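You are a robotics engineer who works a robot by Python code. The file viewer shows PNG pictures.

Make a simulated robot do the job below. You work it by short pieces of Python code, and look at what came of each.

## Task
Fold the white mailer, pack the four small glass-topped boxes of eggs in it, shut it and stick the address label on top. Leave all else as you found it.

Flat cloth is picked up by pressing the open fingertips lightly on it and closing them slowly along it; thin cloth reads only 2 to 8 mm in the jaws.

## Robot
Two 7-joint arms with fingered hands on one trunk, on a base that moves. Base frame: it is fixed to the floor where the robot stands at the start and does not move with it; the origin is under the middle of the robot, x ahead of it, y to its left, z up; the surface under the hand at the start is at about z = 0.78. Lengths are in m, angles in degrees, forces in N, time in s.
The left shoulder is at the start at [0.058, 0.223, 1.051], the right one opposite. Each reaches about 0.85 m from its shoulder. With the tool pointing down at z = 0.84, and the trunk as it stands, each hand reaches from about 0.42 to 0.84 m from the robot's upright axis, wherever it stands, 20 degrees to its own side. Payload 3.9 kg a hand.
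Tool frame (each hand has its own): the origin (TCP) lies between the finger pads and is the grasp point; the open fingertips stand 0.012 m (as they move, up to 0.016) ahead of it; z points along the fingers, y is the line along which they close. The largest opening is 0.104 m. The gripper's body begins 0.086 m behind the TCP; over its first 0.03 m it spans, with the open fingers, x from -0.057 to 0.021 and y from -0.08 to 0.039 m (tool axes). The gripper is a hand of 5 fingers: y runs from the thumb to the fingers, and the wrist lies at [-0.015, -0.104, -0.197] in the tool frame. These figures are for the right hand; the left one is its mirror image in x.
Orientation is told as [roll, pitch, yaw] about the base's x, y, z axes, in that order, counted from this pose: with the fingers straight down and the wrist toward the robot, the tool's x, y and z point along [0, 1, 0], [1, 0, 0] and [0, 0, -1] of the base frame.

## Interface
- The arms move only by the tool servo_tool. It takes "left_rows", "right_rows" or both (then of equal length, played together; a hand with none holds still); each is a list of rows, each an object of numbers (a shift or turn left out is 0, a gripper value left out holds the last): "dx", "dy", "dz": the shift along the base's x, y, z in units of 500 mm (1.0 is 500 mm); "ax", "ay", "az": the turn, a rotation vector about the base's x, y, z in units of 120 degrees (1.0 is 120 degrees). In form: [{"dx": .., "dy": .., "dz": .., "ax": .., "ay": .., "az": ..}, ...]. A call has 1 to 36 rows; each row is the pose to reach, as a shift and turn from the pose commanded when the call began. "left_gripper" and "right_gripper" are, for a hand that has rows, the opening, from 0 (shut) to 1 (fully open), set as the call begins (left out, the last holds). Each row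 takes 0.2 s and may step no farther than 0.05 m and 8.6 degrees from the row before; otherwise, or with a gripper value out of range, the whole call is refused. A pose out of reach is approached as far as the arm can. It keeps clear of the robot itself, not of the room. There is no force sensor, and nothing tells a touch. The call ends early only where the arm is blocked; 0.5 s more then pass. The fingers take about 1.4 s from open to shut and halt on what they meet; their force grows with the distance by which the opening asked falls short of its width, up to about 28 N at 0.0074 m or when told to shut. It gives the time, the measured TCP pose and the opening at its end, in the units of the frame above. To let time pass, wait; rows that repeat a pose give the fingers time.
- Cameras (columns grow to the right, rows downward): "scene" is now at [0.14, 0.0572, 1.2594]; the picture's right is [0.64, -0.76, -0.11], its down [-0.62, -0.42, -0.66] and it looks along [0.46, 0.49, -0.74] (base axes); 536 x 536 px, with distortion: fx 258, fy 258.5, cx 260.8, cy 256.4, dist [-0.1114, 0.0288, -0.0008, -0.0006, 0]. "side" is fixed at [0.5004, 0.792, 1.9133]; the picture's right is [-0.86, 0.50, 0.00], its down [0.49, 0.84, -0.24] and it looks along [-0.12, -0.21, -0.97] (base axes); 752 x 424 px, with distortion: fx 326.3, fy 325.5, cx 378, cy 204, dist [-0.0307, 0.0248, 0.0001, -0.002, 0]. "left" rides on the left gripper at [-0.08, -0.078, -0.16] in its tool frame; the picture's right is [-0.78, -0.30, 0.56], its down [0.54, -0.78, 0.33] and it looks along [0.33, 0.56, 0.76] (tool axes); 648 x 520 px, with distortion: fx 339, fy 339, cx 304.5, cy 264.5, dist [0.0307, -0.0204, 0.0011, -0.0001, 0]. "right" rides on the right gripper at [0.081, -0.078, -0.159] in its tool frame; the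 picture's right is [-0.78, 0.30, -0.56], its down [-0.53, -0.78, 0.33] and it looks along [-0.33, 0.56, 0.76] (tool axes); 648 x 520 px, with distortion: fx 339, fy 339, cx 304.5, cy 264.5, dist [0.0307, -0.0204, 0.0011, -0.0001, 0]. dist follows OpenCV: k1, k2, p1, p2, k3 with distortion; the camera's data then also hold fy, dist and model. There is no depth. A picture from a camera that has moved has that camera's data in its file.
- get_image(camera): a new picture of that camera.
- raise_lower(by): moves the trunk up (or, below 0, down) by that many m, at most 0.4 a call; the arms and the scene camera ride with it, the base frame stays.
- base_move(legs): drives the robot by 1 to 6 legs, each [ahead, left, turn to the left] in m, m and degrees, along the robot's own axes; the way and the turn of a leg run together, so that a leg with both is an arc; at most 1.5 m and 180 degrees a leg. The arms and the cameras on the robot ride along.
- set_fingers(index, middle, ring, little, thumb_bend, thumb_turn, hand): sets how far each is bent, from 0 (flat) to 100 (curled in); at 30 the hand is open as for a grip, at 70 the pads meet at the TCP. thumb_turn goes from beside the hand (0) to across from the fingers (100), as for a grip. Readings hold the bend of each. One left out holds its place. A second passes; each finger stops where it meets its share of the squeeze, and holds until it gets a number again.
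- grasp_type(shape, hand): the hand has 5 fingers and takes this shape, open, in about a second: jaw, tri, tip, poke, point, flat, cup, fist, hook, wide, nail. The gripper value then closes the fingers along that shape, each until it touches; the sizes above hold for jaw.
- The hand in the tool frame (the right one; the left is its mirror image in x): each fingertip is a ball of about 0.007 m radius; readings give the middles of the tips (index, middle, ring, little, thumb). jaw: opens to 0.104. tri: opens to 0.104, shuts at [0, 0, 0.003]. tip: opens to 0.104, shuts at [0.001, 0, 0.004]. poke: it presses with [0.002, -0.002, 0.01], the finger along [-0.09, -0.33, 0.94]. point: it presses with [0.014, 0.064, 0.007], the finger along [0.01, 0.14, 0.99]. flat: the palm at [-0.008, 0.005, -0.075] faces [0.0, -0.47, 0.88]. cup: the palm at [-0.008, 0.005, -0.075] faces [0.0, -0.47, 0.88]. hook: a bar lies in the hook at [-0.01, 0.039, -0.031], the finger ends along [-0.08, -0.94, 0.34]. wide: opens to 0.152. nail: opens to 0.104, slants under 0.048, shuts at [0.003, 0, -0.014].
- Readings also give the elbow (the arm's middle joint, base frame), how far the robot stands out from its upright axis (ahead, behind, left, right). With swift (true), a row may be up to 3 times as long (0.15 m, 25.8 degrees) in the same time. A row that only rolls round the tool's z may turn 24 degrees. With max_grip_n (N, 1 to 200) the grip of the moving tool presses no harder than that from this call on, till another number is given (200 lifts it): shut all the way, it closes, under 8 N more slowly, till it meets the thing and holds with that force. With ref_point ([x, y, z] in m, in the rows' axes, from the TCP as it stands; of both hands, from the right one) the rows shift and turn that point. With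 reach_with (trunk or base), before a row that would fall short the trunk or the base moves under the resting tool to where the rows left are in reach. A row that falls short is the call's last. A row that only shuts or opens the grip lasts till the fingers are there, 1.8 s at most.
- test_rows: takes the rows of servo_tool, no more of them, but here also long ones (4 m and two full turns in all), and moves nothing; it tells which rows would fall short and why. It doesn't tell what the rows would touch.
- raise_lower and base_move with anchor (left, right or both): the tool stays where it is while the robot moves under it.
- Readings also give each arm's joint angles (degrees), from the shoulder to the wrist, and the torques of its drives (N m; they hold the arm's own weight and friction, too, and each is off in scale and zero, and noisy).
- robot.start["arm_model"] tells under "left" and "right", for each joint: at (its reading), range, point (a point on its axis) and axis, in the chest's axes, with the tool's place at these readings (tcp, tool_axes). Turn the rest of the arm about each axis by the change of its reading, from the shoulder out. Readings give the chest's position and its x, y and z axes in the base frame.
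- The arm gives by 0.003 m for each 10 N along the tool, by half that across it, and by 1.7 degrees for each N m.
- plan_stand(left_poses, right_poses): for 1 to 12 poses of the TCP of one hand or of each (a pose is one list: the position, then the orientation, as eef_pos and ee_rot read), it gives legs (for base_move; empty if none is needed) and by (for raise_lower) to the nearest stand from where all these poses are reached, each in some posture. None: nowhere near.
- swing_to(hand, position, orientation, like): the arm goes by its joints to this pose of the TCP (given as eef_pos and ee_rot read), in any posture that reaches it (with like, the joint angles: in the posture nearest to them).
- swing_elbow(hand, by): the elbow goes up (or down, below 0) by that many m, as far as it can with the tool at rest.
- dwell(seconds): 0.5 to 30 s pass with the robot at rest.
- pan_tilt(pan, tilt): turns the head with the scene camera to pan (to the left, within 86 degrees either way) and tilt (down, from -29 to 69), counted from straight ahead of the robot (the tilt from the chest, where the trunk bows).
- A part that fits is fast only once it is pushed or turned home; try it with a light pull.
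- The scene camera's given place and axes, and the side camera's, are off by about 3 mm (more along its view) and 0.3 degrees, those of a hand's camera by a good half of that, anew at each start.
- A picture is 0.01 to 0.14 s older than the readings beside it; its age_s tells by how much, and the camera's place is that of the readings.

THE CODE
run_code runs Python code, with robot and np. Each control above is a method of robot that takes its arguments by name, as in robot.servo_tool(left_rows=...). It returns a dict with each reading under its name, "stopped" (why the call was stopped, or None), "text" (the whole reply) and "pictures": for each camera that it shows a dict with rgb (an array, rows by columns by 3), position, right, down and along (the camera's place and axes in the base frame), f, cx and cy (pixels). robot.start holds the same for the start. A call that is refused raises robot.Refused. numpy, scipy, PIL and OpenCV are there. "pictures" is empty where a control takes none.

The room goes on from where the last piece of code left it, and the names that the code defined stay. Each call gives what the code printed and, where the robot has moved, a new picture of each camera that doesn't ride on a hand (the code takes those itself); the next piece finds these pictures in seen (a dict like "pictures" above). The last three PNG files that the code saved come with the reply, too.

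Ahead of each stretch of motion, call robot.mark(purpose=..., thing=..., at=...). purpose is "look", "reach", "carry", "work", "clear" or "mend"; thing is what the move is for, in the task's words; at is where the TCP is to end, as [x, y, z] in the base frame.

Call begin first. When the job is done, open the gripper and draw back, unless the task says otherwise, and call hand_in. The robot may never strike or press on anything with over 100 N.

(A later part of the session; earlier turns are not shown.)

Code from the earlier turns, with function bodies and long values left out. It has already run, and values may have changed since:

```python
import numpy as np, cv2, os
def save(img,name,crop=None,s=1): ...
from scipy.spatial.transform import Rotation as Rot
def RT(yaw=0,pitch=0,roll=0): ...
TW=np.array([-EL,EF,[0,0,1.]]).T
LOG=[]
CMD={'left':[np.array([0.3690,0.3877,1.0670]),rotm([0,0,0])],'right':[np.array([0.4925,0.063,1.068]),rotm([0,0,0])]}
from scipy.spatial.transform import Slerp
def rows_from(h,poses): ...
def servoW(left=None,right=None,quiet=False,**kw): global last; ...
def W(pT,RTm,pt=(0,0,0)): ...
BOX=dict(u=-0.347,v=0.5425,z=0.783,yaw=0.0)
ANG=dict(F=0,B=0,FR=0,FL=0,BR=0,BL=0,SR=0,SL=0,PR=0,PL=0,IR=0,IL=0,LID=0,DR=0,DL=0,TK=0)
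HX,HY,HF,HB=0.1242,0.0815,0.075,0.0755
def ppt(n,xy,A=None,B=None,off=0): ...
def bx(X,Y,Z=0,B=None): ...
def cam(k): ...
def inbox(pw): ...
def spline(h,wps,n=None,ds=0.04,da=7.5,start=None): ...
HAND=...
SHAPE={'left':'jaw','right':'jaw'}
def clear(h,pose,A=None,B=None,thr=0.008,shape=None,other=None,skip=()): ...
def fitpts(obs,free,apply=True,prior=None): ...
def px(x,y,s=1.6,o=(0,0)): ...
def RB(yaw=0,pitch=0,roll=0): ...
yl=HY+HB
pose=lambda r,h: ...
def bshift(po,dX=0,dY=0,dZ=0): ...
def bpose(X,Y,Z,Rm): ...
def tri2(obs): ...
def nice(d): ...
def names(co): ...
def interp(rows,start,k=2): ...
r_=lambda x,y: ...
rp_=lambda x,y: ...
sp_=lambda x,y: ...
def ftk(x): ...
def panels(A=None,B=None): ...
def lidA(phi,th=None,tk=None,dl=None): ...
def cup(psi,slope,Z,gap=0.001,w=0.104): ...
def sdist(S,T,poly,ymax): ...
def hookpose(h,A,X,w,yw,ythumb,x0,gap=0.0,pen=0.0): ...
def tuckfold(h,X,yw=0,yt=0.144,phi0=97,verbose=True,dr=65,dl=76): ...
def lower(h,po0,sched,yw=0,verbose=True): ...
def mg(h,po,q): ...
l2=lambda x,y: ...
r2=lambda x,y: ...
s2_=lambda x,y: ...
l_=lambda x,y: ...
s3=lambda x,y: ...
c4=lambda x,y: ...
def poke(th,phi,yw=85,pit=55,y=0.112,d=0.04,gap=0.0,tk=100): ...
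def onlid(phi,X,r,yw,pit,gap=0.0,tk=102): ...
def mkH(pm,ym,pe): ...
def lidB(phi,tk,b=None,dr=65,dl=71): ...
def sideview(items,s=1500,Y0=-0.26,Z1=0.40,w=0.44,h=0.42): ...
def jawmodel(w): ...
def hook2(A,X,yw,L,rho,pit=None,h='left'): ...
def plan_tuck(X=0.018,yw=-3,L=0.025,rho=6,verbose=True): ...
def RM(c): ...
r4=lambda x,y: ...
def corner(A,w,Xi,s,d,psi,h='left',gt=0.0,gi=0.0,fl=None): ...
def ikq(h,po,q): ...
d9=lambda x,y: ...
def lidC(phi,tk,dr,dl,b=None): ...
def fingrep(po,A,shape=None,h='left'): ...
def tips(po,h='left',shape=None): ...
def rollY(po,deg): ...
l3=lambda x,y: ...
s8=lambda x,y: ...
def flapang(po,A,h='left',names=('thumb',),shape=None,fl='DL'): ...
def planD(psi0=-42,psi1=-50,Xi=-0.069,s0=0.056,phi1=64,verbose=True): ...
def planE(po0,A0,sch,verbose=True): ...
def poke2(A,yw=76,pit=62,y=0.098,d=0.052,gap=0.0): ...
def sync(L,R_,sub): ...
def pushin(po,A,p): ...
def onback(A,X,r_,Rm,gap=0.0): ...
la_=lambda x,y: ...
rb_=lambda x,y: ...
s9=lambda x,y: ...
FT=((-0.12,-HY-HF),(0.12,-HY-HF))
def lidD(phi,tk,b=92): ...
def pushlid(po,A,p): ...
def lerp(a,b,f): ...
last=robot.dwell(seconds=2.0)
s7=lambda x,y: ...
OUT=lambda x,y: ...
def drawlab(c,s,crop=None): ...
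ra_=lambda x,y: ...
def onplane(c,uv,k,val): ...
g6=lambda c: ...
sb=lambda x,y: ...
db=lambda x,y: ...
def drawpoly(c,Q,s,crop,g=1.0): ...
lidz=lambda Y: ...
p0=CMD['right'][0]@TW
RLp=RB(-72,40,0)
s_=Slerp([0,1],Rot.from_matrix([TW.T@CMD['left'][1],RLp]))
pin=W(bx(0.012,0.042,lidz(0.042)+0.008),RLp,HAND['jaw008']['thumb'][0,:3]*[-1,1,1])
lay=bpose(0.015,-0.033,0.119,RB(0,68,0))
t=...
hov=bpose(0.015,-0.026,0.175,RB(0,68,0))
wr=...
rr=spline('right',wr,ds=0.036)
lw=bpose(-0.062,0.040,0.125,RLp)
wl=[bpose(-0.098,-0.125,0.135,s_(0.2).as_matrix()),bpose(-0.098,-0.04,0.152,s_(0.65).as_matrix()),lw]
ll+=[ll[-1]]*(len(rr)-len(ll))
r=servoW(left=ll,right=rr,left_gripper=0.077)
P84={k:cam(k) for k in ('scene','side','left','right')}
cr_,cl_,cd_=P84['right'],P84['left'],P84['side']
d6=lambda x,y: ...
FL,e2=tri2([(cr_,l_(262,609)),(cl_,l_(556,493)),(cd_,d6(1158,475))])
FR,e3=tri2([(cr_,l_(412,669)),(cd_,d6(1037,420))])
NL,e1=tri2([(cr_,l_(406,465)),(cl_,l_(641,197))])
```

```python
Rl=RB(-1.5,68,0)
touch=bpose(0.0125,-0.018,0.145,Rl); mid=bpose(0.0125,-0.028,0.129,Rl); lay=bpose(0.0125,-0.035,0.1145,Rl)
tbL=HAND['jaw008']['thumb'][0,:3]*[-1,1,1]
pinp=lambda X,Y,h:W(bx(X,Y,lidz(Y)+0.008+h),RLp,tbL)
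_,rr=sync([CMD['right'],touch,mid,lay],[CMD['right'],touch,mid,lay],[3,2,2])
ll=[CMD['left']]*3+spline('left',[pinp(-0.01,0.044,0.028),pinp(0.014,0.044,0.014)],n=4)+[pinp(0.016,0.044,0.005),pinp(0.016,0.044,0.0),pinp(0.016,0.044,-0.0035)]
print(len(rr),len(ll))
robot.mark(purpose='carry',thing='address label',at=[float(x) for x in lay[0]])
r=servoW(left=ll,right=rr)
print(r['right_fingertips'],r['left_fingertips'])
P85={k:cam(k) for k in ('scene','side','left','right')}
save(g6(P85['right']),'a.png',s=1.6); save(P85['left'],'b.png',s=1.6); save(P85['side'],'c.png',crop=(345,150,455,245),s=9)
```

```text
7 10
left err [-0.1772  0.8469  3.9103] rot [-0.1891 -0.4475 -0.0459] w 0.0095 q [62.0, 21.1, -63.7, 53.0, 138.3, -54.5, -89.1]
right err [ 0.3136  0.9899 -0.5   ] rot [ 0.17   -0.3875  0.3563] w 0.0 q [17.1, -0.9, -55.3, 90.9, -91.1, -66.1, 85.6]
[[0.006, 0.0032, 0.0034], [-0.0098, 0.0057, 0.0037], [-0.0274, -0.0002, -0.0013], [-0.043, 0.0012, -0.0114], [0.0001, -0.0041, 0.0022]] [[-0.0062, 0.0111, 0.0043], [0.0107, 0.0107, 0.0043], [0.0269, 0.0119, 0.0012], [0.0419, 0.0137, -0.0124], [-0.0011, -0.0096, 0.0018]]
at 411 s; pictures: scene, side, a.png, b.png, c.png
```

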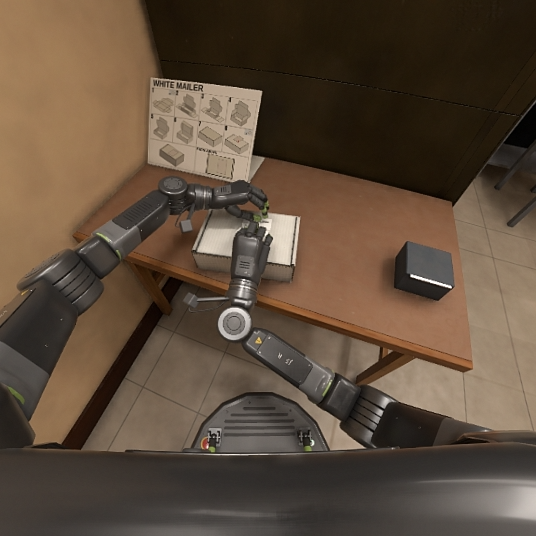

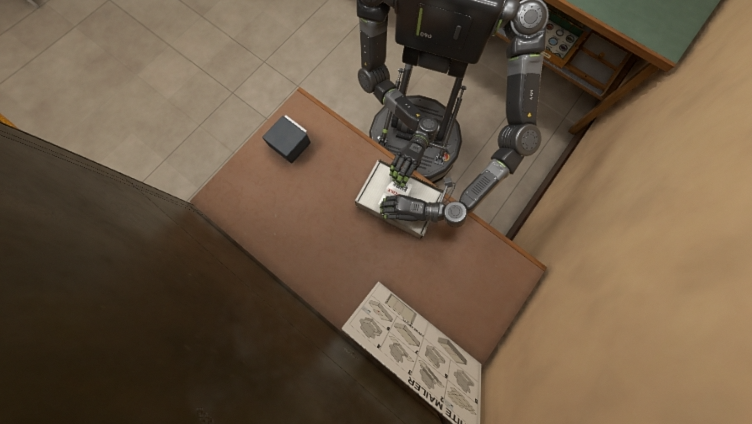

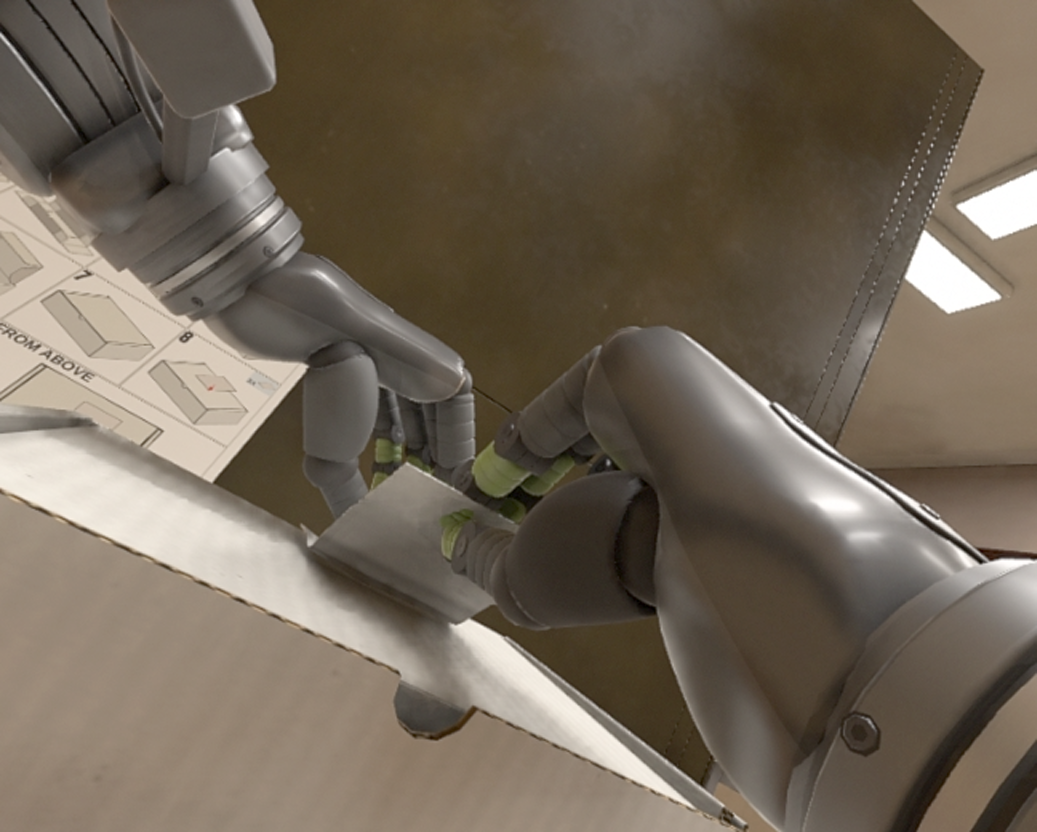

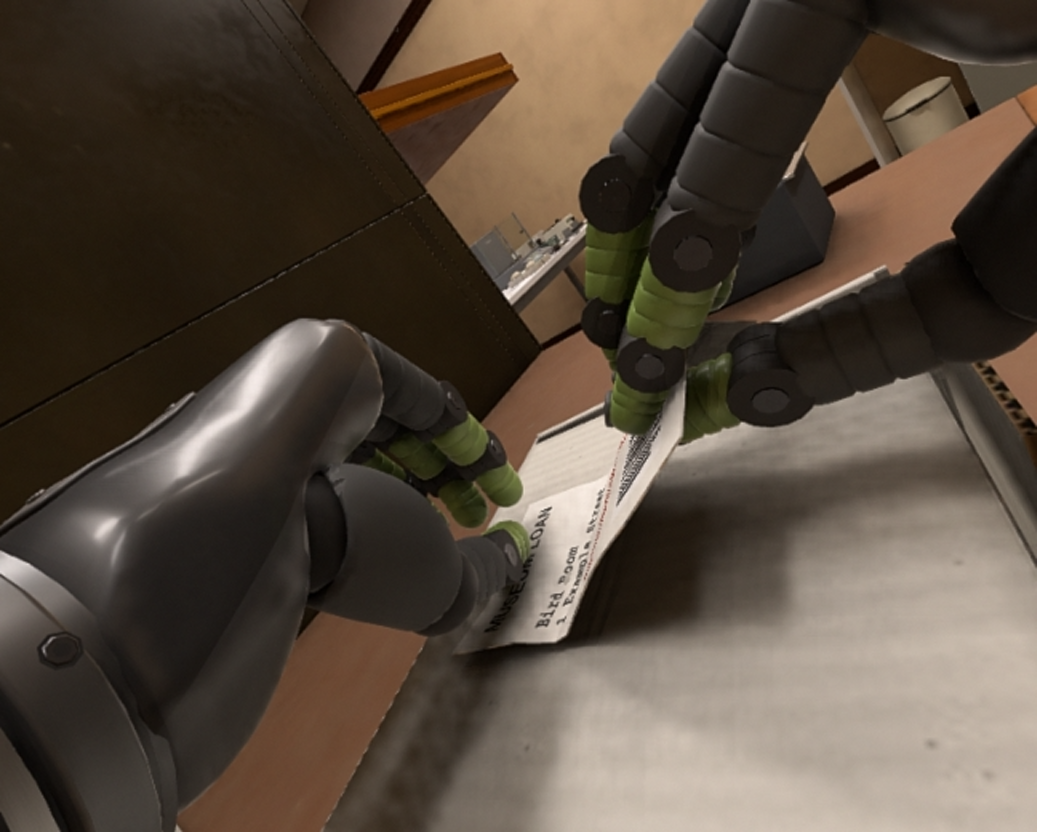

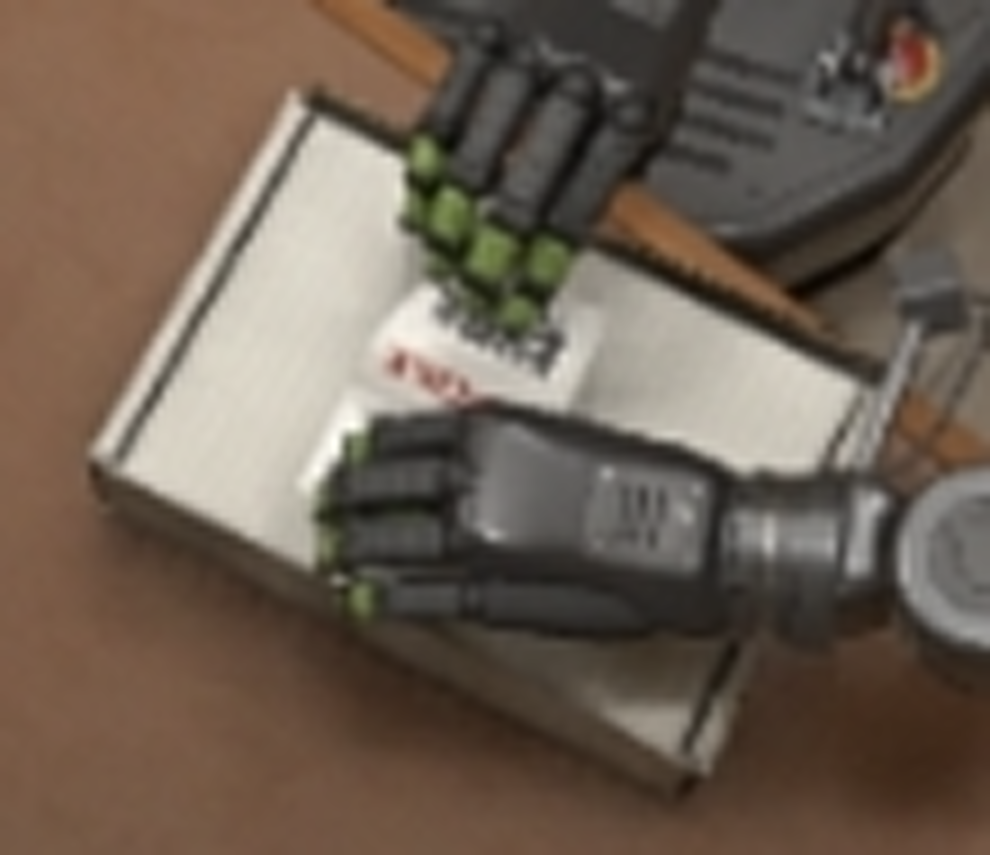

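```python
out=[bpose(0.0125,-0.035,0.1155,Rl),bpose(0.0125,-0.036,0.1165,Rl),bpose(0.0125,-0.044,0.1165,Rl),bpose(0.0125,-0.057,0.1165,Rl),bpose(0.0125,-0.072,0.1175,Rl),bpose(0.0135,-0.086,0.121,Rl)]
robot.mark(purpose='clear',thing='address label',at=[float(x) for x in out[-1][0]])
r=servoW(right=out,right_gripper=0.23); SHAPE['right']=jawmodel(0.024)
print(r['right_fingertips'])
P86={k:cam(k) for k in ('scene','side','left','right')}
save(g6(P86['right']),'a.png',s=1.6); save(P86['left'],'b.png',s=1.6); save(P86['side'],'c.png',crop=(345,150,455,245),s=9)
```

```text
right err [2.2077 0.0392 1.1   ] rot [ 0.1625 -0.3511  0.149 ] w 0.0234 q [11.6, -0.5, -58.8, 97.8, -94.3, -69.1, 81.7]
[[0.0056, 0.0194, 0.0044], [-0.0107, 0.0186, 0.0048], [-0.0273, 0.0186, -0.0002], [-0.0433, 0.0223, -0.0121], [0.0004, -0.0202, 0.0033]]
at 414 s; pictures: scene, side, a.png, b.png, c.png
```

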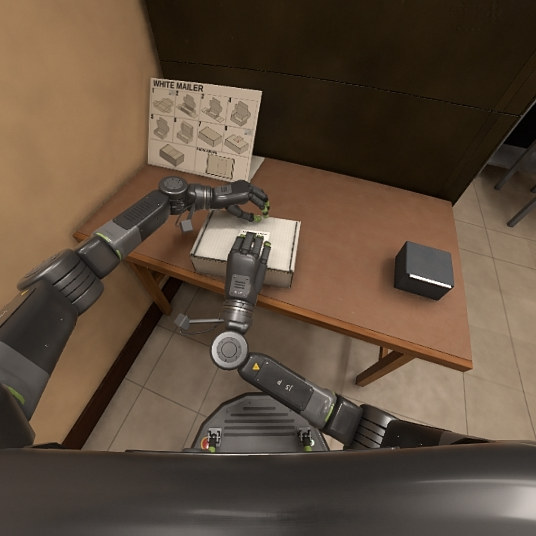

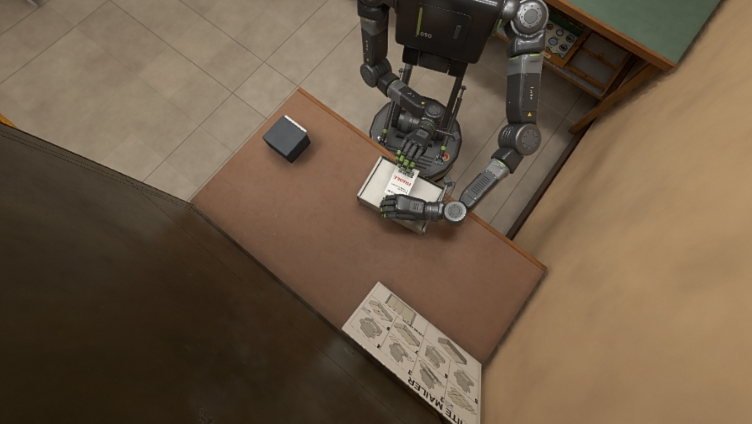

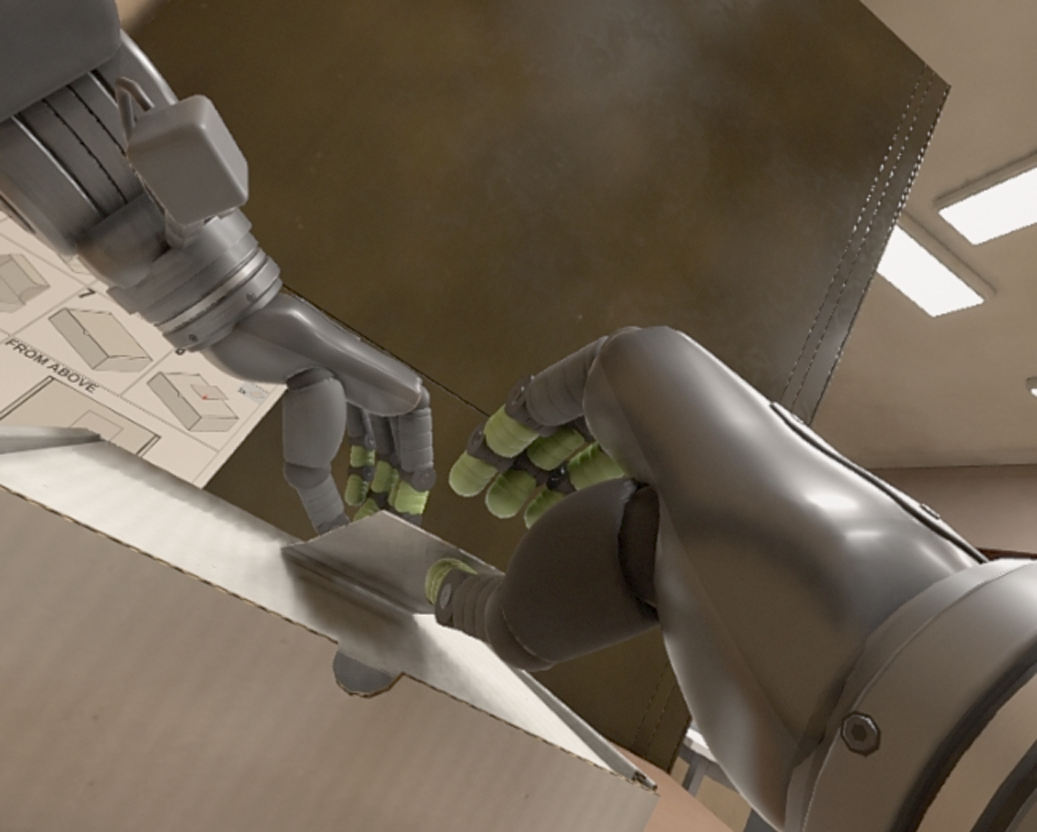

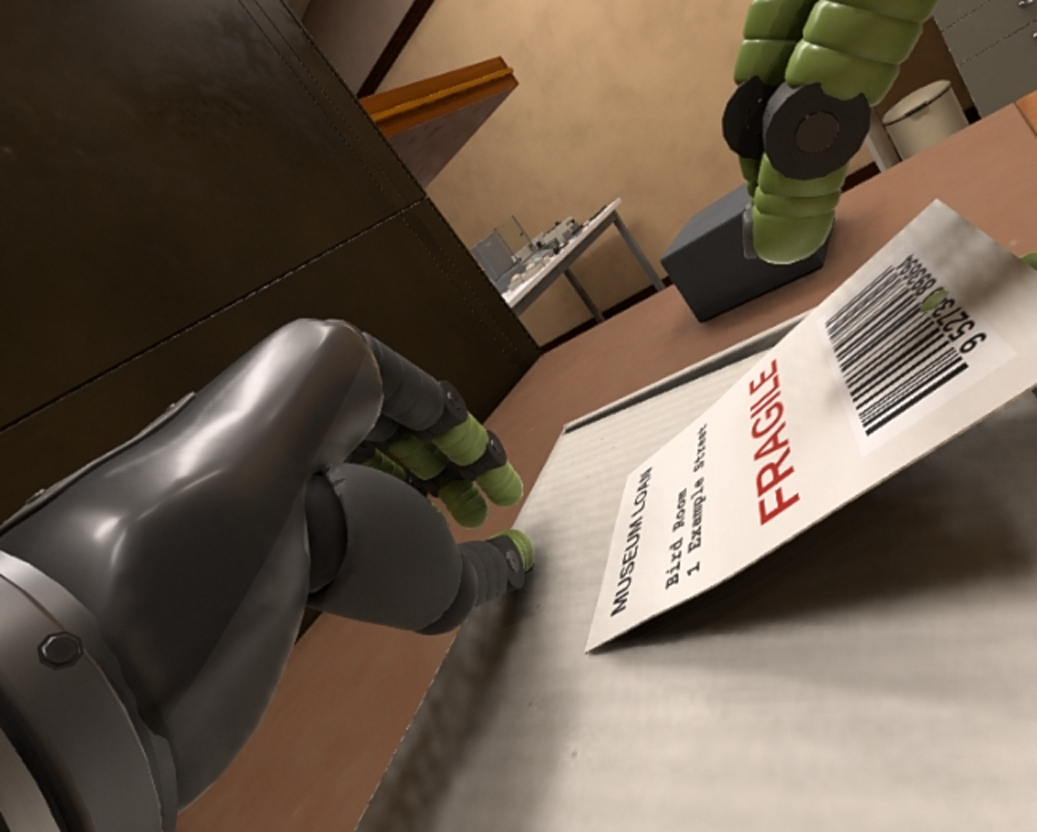

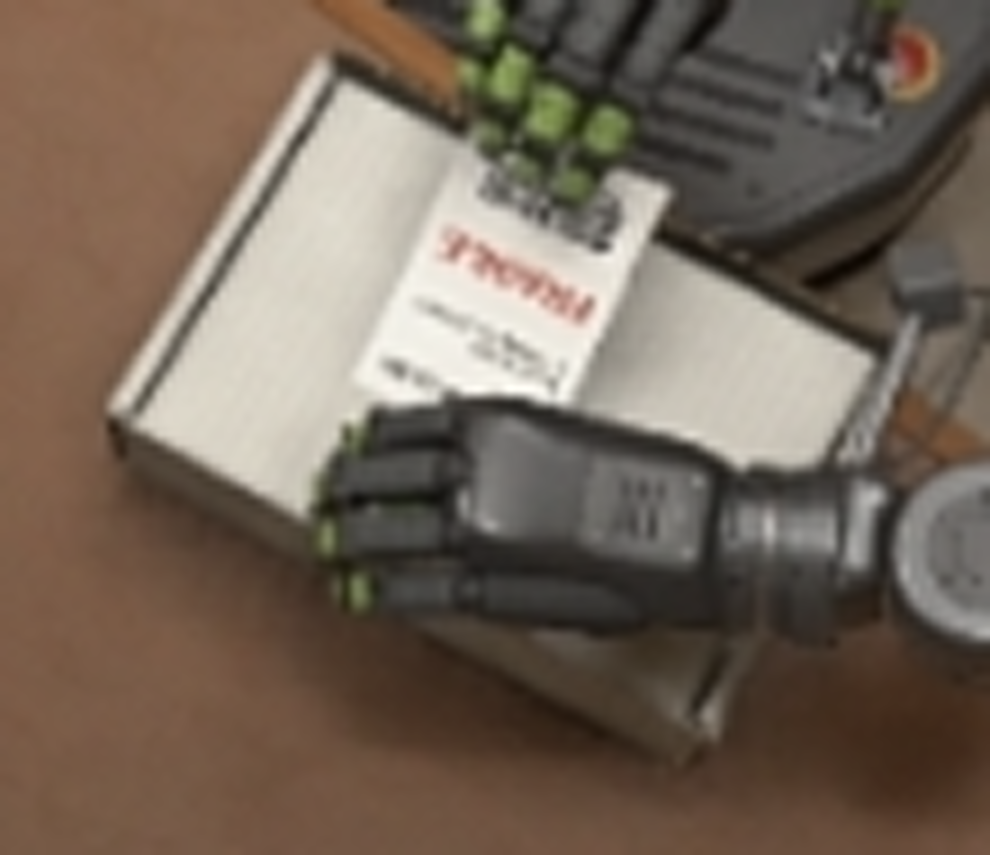

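```python
save(g6(P86['left']),'a.png',crop=(500,100,648,300),s=6); save(g6(P86['right']),'b.png',crop=(165,290,345,430),s=6); save(P86['scene'],'c.png',crop=(180,185,315,300),s=8)
print(last['left_fingertips'],np.round(inbox(pose(last,'left')[0]),4),np.round(inbox(CMD['left'][0]),4))
print(last['right_bend'],last['right_joint torques']); print(LOG[-2]['right_joint torques'],LOG[-3]['right_joint torques'])
print(last['text'][:1500])
```

```text
[[-0.0062, 0.0111, 0.0043], [0.0107, 0.0107, 0.0043], [0.0269, 0.0119, 0.0012], [0.0419, 0.0137, -0.0124], [0.0, -0.0124, 0.0028]] [0.0245 0.0457 0.0953] [0.0227 0.0462 0.0898]
[60.0, 61.0, 61.0, 60.0, 61.0, 100.0] [10.28, -4.48, 1.27, 4.42, -0.94, 0.22, 0.01]
[13.68, -5.62, 1.07, 5.0, -1.16, 0.31, -0.04] [13.19, -3.85, 2.28, 4.49, -0.86, 0.32, 0.02]
t: 413.9
left_eef_pos: [0.3448, 0.5832, 0.8767]
left_ee_rot: [-0.5, -40.6, -39.4]
left_grip_width: 0.0083
left_shape: jaw
left_bend: [67.0, 67.0, 66.0, 66.0, 68.0, 100.0]
left_fingertips: [[-0.0062, 0.0111, 0.0043], [0.0107, 0.0107, 0.0043], [0.0269, 0.0119, 0.0012], [0.0419, 0.0137, -0.0124], [0.0, -0.0124, 0.0028]]
left_joint angles: [62.0, 21.1, -63.7, 53.3, 138.4, -54.4, -88.9]
left_joint torques: [13.73, 2.85, 3.35, 2.12, -0.43, 0.44, -0.2]
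left_elbow: [-0.0876, 0.6345, 1.005]
right_eef_pos: [0.2286, 0.5198, 0.9035]
right_ee_rot: [-1.0, -68.1, 32.0]
right_grip_width: 0.0234
right_shape: jaw
right_bend: [60.0, 61.0, 61.0, 60.0, 61.0, 100.0]
right_fingertips: [[0.0056, 0.0194, 0.0044], [-0.0107, 0.0186, 0.0048], [-0.0273, 0.0186, -0.0002], [-0.0433, 0.0223, -0.0121], [0.0004, -0.0202, 0.0033]]
right_joint angles: [11.6, -0.5, -58.8, 97.8, -94.3, -69.1, 81.7]
right_joint torques: [10.28, -4.48, 1.27, 4.42, -0.94, 0.22, 0.01]
right_elbow: [0.1098, 0.1018, 0.8345]
right joints allow a turn about the tool's z of: [20.0, -260.0]
trunk travel left (down, up): [-0.273, 0.118]
robot x, y, heading: [-0.0889, 0.1916, 42.5]
stands out: [0.642, 0.383, 0.403, 0.286]
chest position: [-0.102, 0.1837, 1.1576]
chest axes: [[0.7372, 0.6737, -0.052], [-0.6747, 0.7381, -0.0008], [0.0378, 0.0357, 0.9986]]
head pan, tilt: [-0.1, 50.0]
at 414 s; pictures: a.png, b.png, c.png
```

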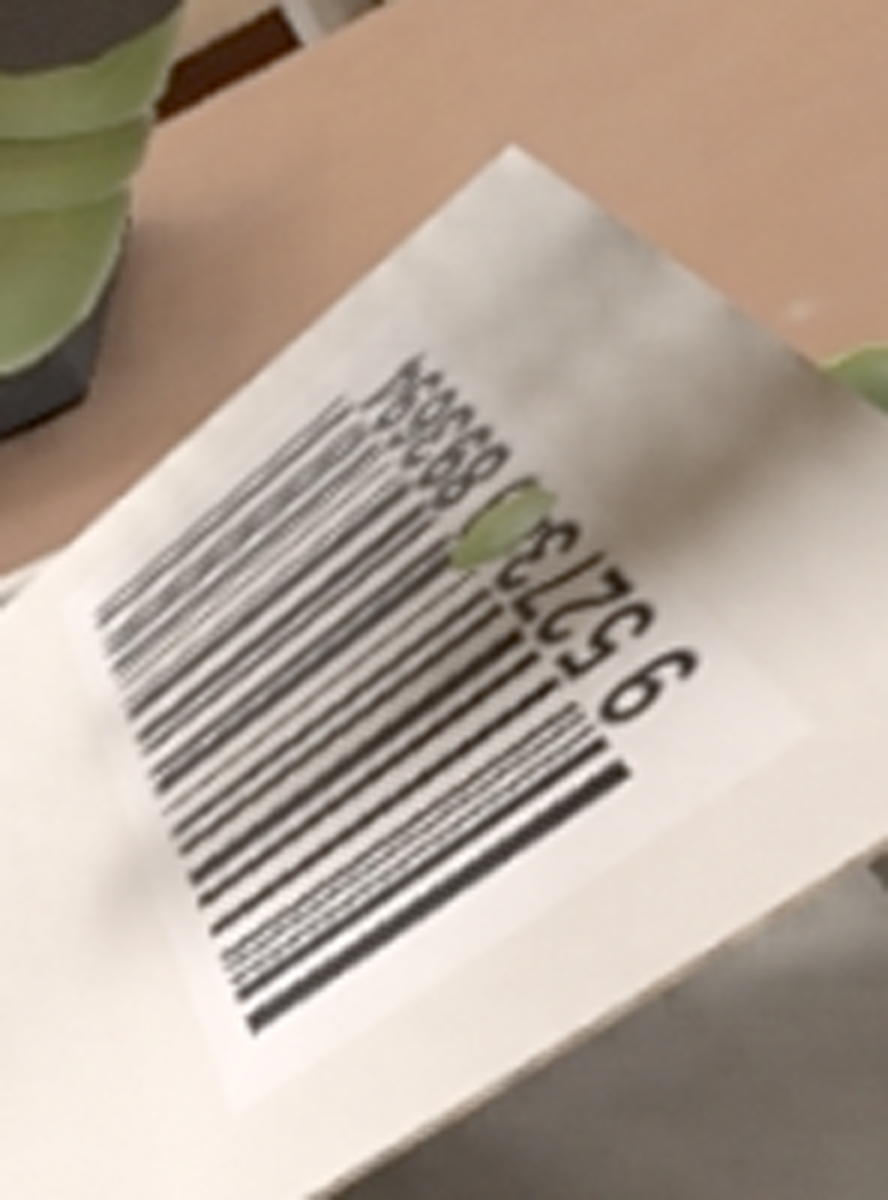

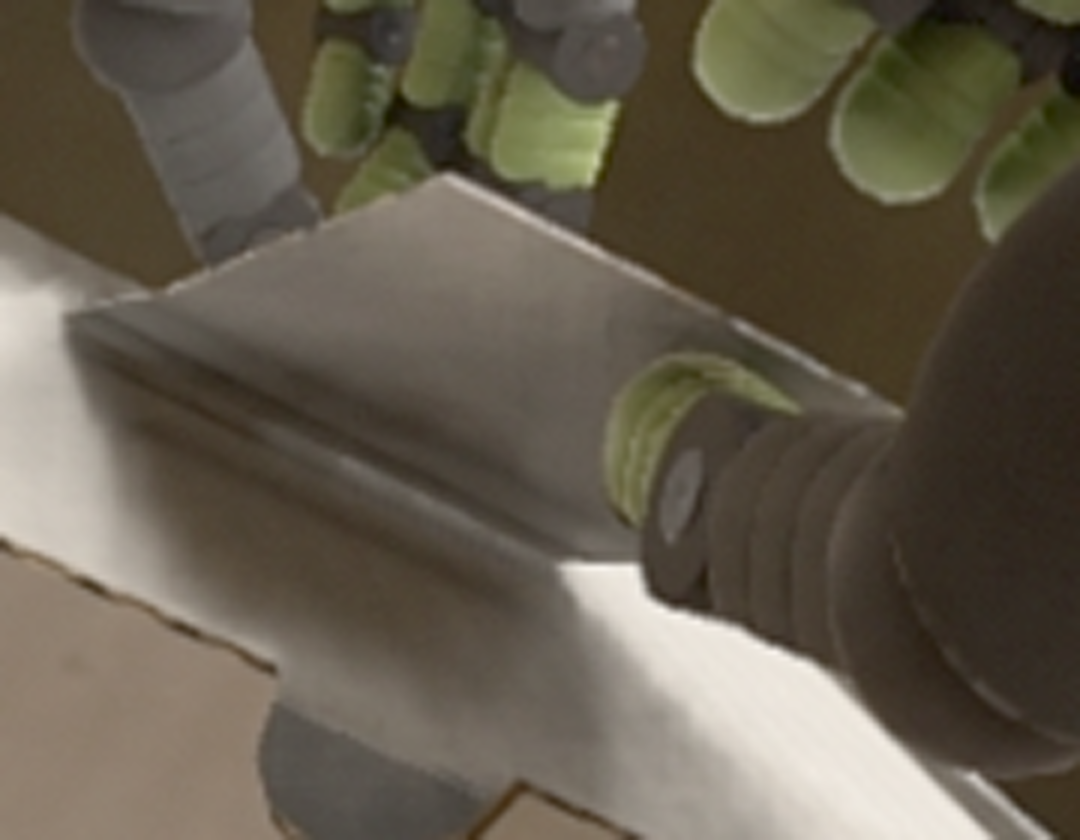

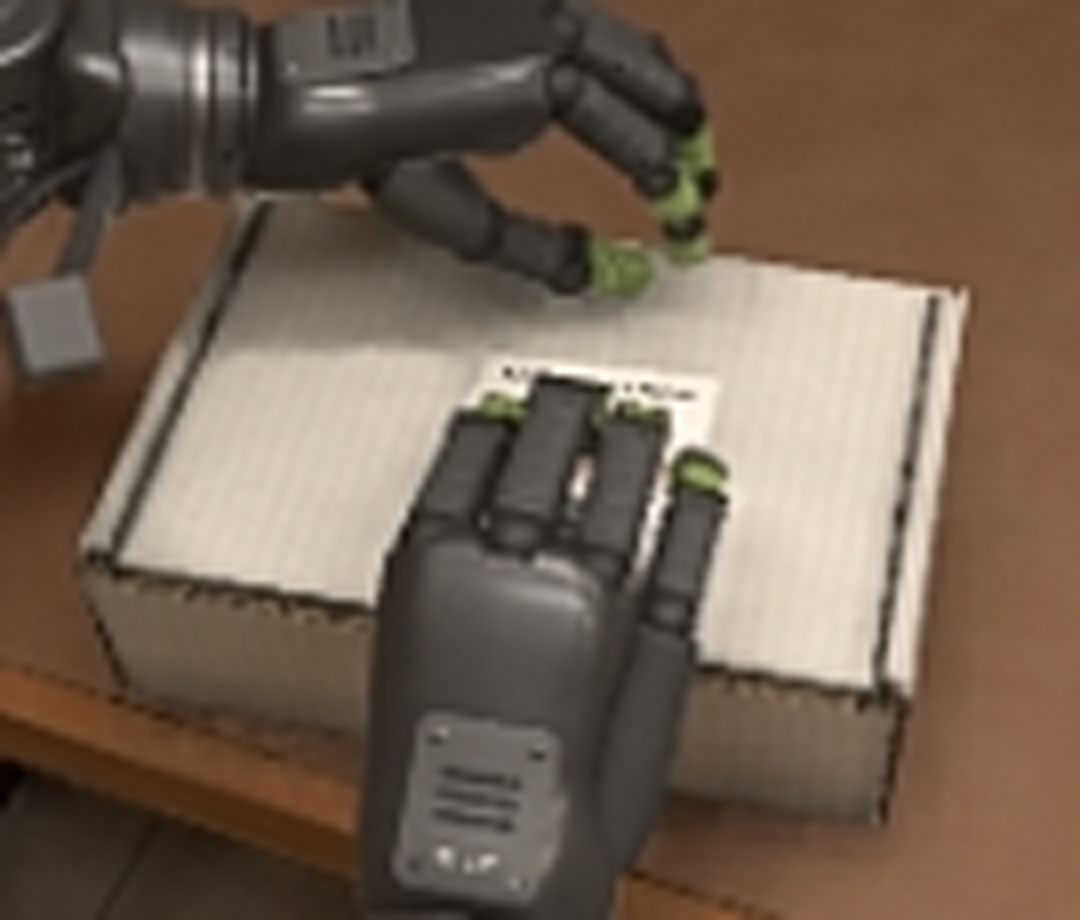

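```python
cr_,cl_,cs_,cd_=P86['right'],P86['left'],P86['scene'],P86['side']; s8=lambda x,y:px(x,y,8,(180,185)); d9=lambda x,y:px(x,y,9,(345,150))
BOX_old=dict(BOX); BOX['v']-=0.017; BOX['u']+=0.003
BK=(OUT(-0.1,yl),OUT(0.1,yl)); FRt=(OUT(-0.1,yl+0.16),OUT(0.1,yl+0.16))
obs=[(cs_,s8(872,686),'LID',OUT(0.1142,yl+0.16)),(cs_,s8(122,563),'LID',OUT(-0.1142,yl+0.16)),(cs_,s8(272,203),'LID',OUT(-0.1142,yl)),(cs_,s8(928,293),'LID',OUT(0.1142,yl)),(cs_,s8(900,707),'F',(0.1225,-HY-HF)),(cs_,s8(882,822),'F',(0.1225,-HY)),(cs_,s8(127,692),'F',(-0.1225,-HY)),
     (cl_,l_(566,432),'LID',OUT(0.1142,yl)),(cl_,l_(400,742),'LID',*BK),(cl_,l_(700,377),'LID',OUT(0.1142,yl),OUT(0.1142,yl+0.16)),
     (cr_,l_(655,797),'F',OUT(0.1225,-HY-HF)),(cr_,l_(150,555),'F',*FT),(cr_,l_(260,517),'LID',*BK),
     (cd_,d9(140,415),'LID',OUT(0.1142,yl)),(cd_,d9(337,76),'LID',OUT(0.1142,yl+0.16)),(cd_,d9(688,712),'LID',OUT(-0.1142,yl)),(cd_,d9(872,355),'LID',OUT(-0.1142,yl+0.16))]
fitpts(obs,['u','v','yaw','LID','F'],prior=[15,15,4,3,3]); print('phi',180-ANG['B']-ANG['LID'])
print('corner FL in T',np.round(ppt('base',(-0.123,-0.083)),3))
FL,e2=tri2([(cr_,l_(283,548)),(cl_,l_(586,653))]); FR,e3=tri2([(cl_,l_(629,473)),(cd_,d9(355,383)),(cs_,s8(719,378))]); NL,e1=tri2([(cr_,l_(383,511)),(cd_,d9(671,188))]); NRp,e4=tri2([(cl_,l_(937,199)),(cd_,d9(468,105))])
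for n_,p_,e_ in (('FL',FL,e2),('FR',FR,e3),('NL',NL,e1),('NR',NRp,e4)): print(n_,np.round(inbox(TW@p_),4),e_)
pr=pose(last,'right'); print('tcp',np.round(inbox(pr[0]),4),'thumb',np.round(inbox(pr[0]+pr[1]@np.array(last['right_fingertips'][4])),4))
pl_=pose(last,'left'); print('left thumb',np.round(inbox(pl_[0]+pl_[1]@np.array(last['left_fingertips'][4])),4))
print(nice(clear('right',pr,ANG,thr=0.03)))
```

```text
{'u': -0.4268, 'v': 0.4697, 'yaw': 8.9432, 'LID': 90.5482, 'F': 85.0044} res [-1.1  0.9 -0.3  0.3  0.6 -0.8  0.2 -0.1 -1.5  1.1 -1.8  0.6  1.3  0.5 -2.   0.7 -0.3  0.2  2.9 -2.2  1.7  1.   0.1 -0.1  1.5 -0.5 -0.6 -0.1  0.6 -0.5]
phi -2.168874190186159
corner FL in T [-0.535  0.369  0.781]
FL [-0.0204  0.0248  0.0736] [-2.2  0.4 -0.1 -1.2]
FR [0.0525 0.0259 0.0774] [-0.2  0.2  0.  -1.2  0.2  0.2]
NL [-0.0165 -0.0853  0.1107] [-0.1 -0.  -0.4 -0.4]
NR [ 0.0626 -0.0802  0.1125] [-0.1  0.1  0.5 -1.1]
tcp [ 0.0171 -0.0693  0.1221] thumb [ 0.0169 -0.0738  0.1021]
left thumb [0.0144 0.0603 0.0851]
{'thumb-F': 16, 'thumb-LID': 21, 'thumb-TK': 22}
at 414 s; pictures: none, as the robot has not moved
```

```python
RLp=TW.T@CMD['left'][1]; Rl=TW.T@CMD['right'][1]
lidz=lambda Y:0.0744+(Y+0.0006)*0.038
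pinp=lambda X,Y,h:W(bx(X,Y,lidz(Y)+0.008+h),RLp,tbL)
ll=[bshift(CMD['left'],0,0,0.009),pinp(0.014,0.056,0.011),pinp(0.015,0.046,0.014),pinp(0.016,0.040,0.016)]
c0=CMD['right']; rr=[c0]+[bshift(c0,-0.003*f,0.031*f,-0.002*f) for f in (0.15,0.42,0.72,0.92,1.0)]
robot.mark(purpose='mend',thing='address label',at=[float(x) for x in rr[-1][0]])
r=servoW(left=ll,right=rr)
P87={k:cam(k) for k in ('scene','side','left','right')}
def drawtgt(c,s,crop=None,g=1.0,X0=0.018,Y0=-0.001):
    Q=[bx(X0+a*0.038,Y0+b*0.0572,lidz(Y0+b*0.0572)) for a,b in ((-1,-1),(-1,1),(1,1),(1,-1))]
    return drawpoly(c,Q,s,crop or (0,0,c['rgb'].shape[1],c['rgb'].shape[0]),g)
save(drawtgt(P87['right'],1.6,g=0.65),'a.png'); save(drawtgt(P87['left'],1.6),'b.png'); save(drawtgt(P87['side'],9,(345,150,455,245)),'c.png')
```

```text
left err [0.6419 1.2914 0.1968] rot [-0.1895 -0.4474 -0.1459] w 0.0084 q [61.1, 25.9, -64.0, 63.8, 136.4, -50.2, -83.7]
right err [0.6135 1.3436 0.9   ] rot [ 0.1693 -0.3878  0.1563] w 0.0244 q [14.9, -1.2, -56.4, 93.8, -92.4, -67.1, 83.6]
at 416 s; pictures: scene, side, a.png, b.png, c.png
```

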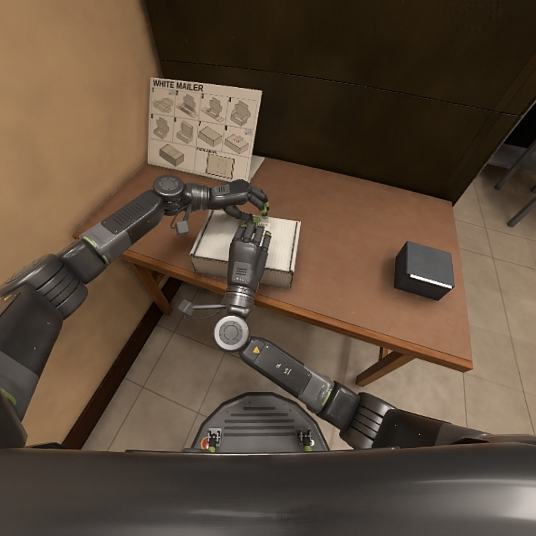

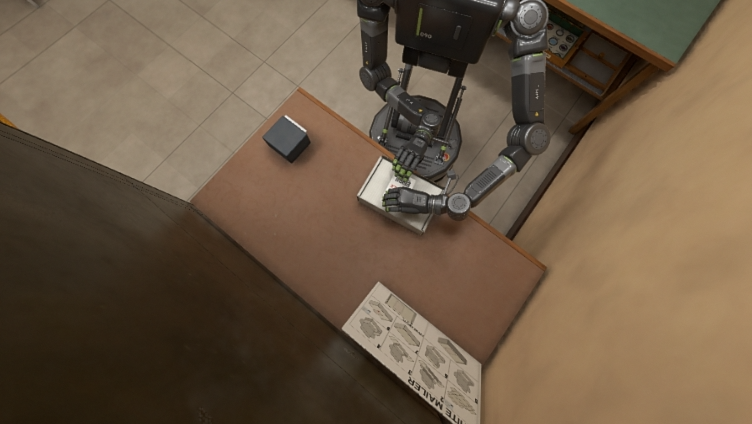

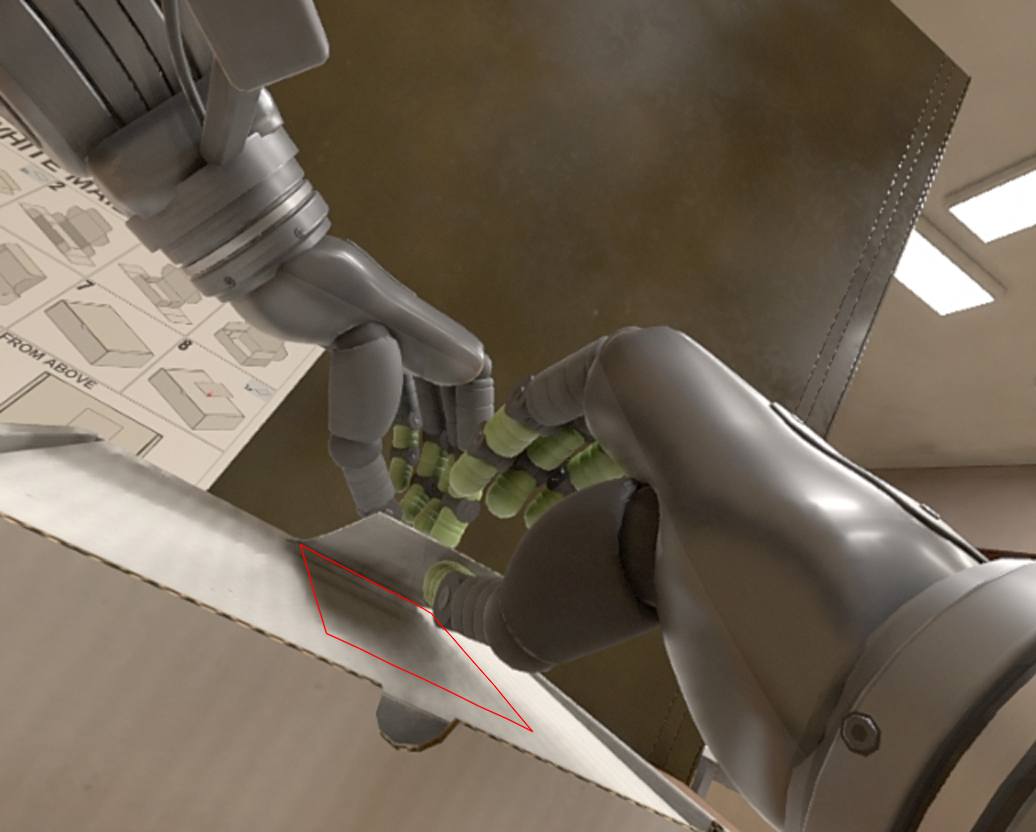

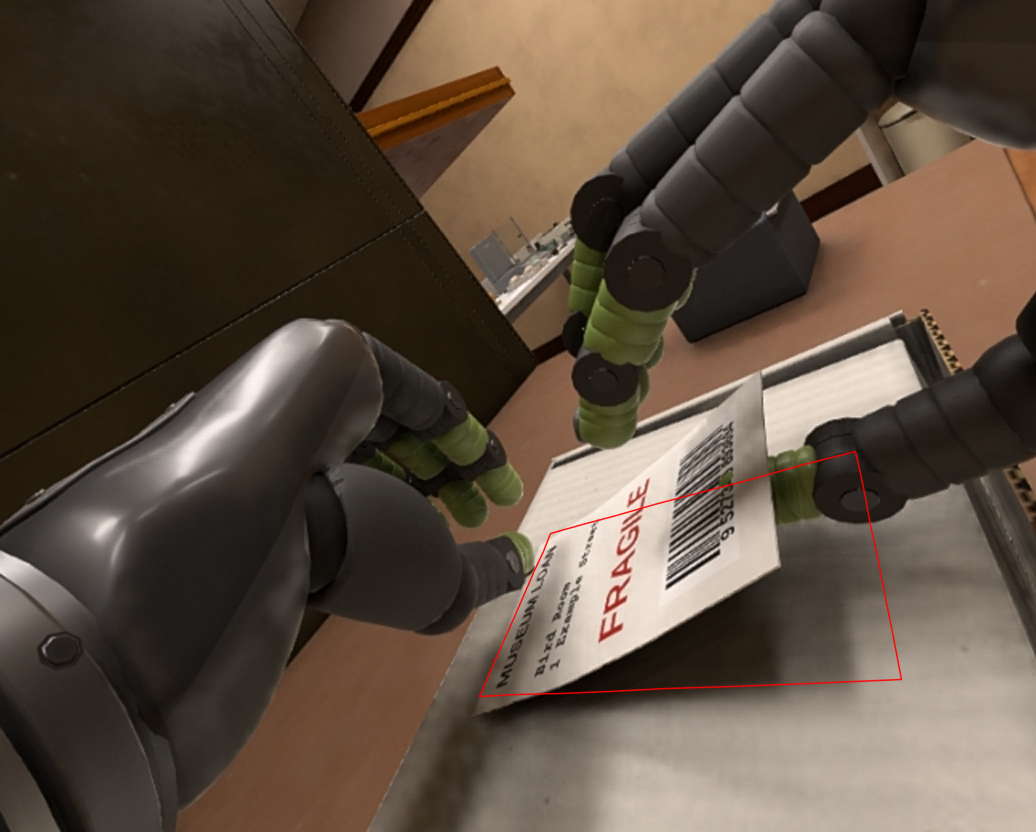

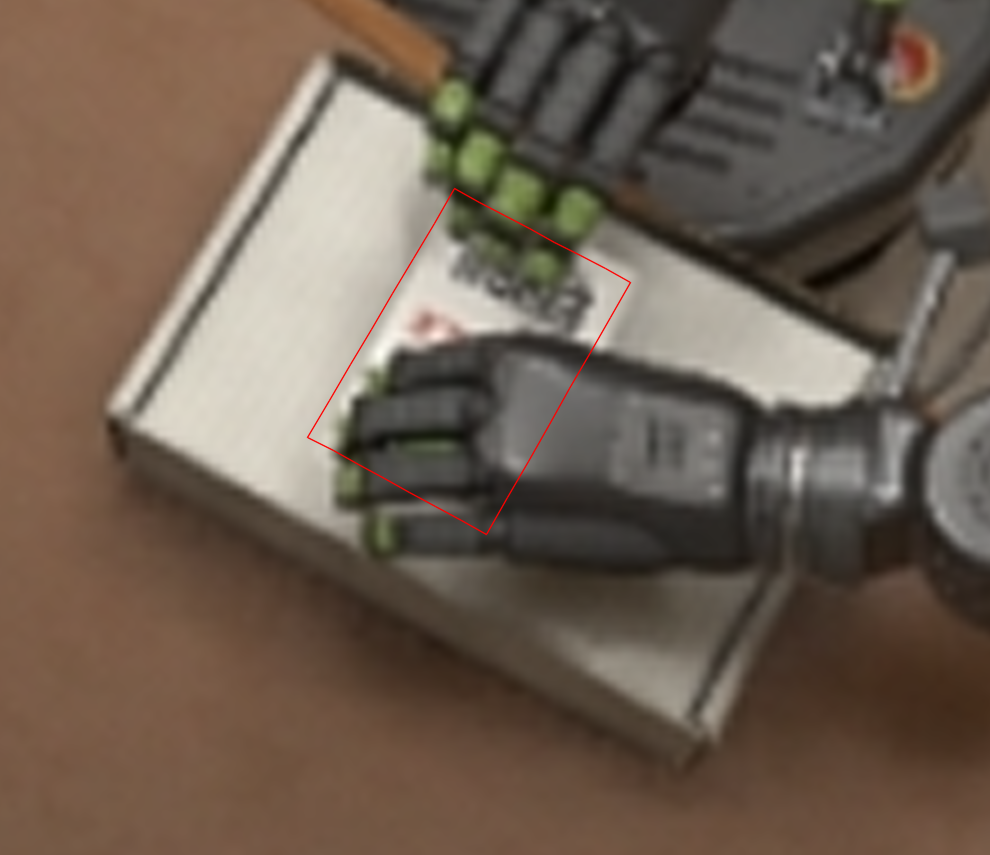

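```python
c0=CMD['right']
ll=[pinp(0.014,0.034,0.010),pinp(0.014,0.032,0.003),pinp(0.014,0.032,-0.002),pinp(0.014,0.032,-0.006),pinp(0.014,0.032,-0.007)]
rr=[bshift(c0,0,0,-0.003),bshift(c0,0,0,-0.006),bshift(c0,0,0,-0.008)]
robot.mark(purpose='work',thing='address label',at=[float(x) for x in ll[-1][0]])
r=servoW(left=ll,right=rr); print(r['left_fingertips'][4],r['right_fingertips'][4])
P88={k:cam(k) for k in ('left','right')}
c0=CMD['right']
robot.mark(purpose='clear',thing='address label',at=[float(x) for x in bshift(c0,0,-0.04,0)[0]])
r=servoW(right=[bshift(c0,0,-0.004,0),bshift(c0,0,-0.008,0)]); print(r['left_fingertips'][4],r['right_fingertips'][4],(pose(r,'left')[0]-CMD['left'][0])@TW*1000)
P89={k:cam(k) for k in ('scene','side','left','right')}
save(drawtgt(P88['left'],2.6,(260,190,648,470)),'a.png'); save(drawtgt(P89['left'],2.6,(260,190,648,470)),'b.png'); save(drawtgt(P89['right'],3.5,(130,260,400,480),g=0.65),'c.png')
```

```text
left err [-0.4497  0.0096  3.2008] rot [-0.025  -0.5853  0.0181] w 0.0103 q [59.1, 26.7, -64.8, 64.0, 138.2, -49.7, -86.9]
right err [0.0769 0.8032 0.5   ] rot [ 0.1693 -0.3878  0.1563] w 0.0237 q [14.8, -1.1, -56.6, 92.5, -93.0, -67.4, 85.1]
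[-0.0007, -0.0084, 0.0005] [-0.0002, -0.0208, 0.0027]
right err [1.4942 1.8445 0.    ] rot [ 0.2744 -0.4062  0.1631] w 0.0252 q [14.1, -0.9, -57.1, 93.2, -93.6, -67.8, 84.9]
[-0.0014, -0.0098, 0.0025] [-0.0001, -0.0215, 0.0031] [-0.9882  0.0077  6.7008]
at 418 s; pictures: scene, side, a.png, b.png, c.png
```

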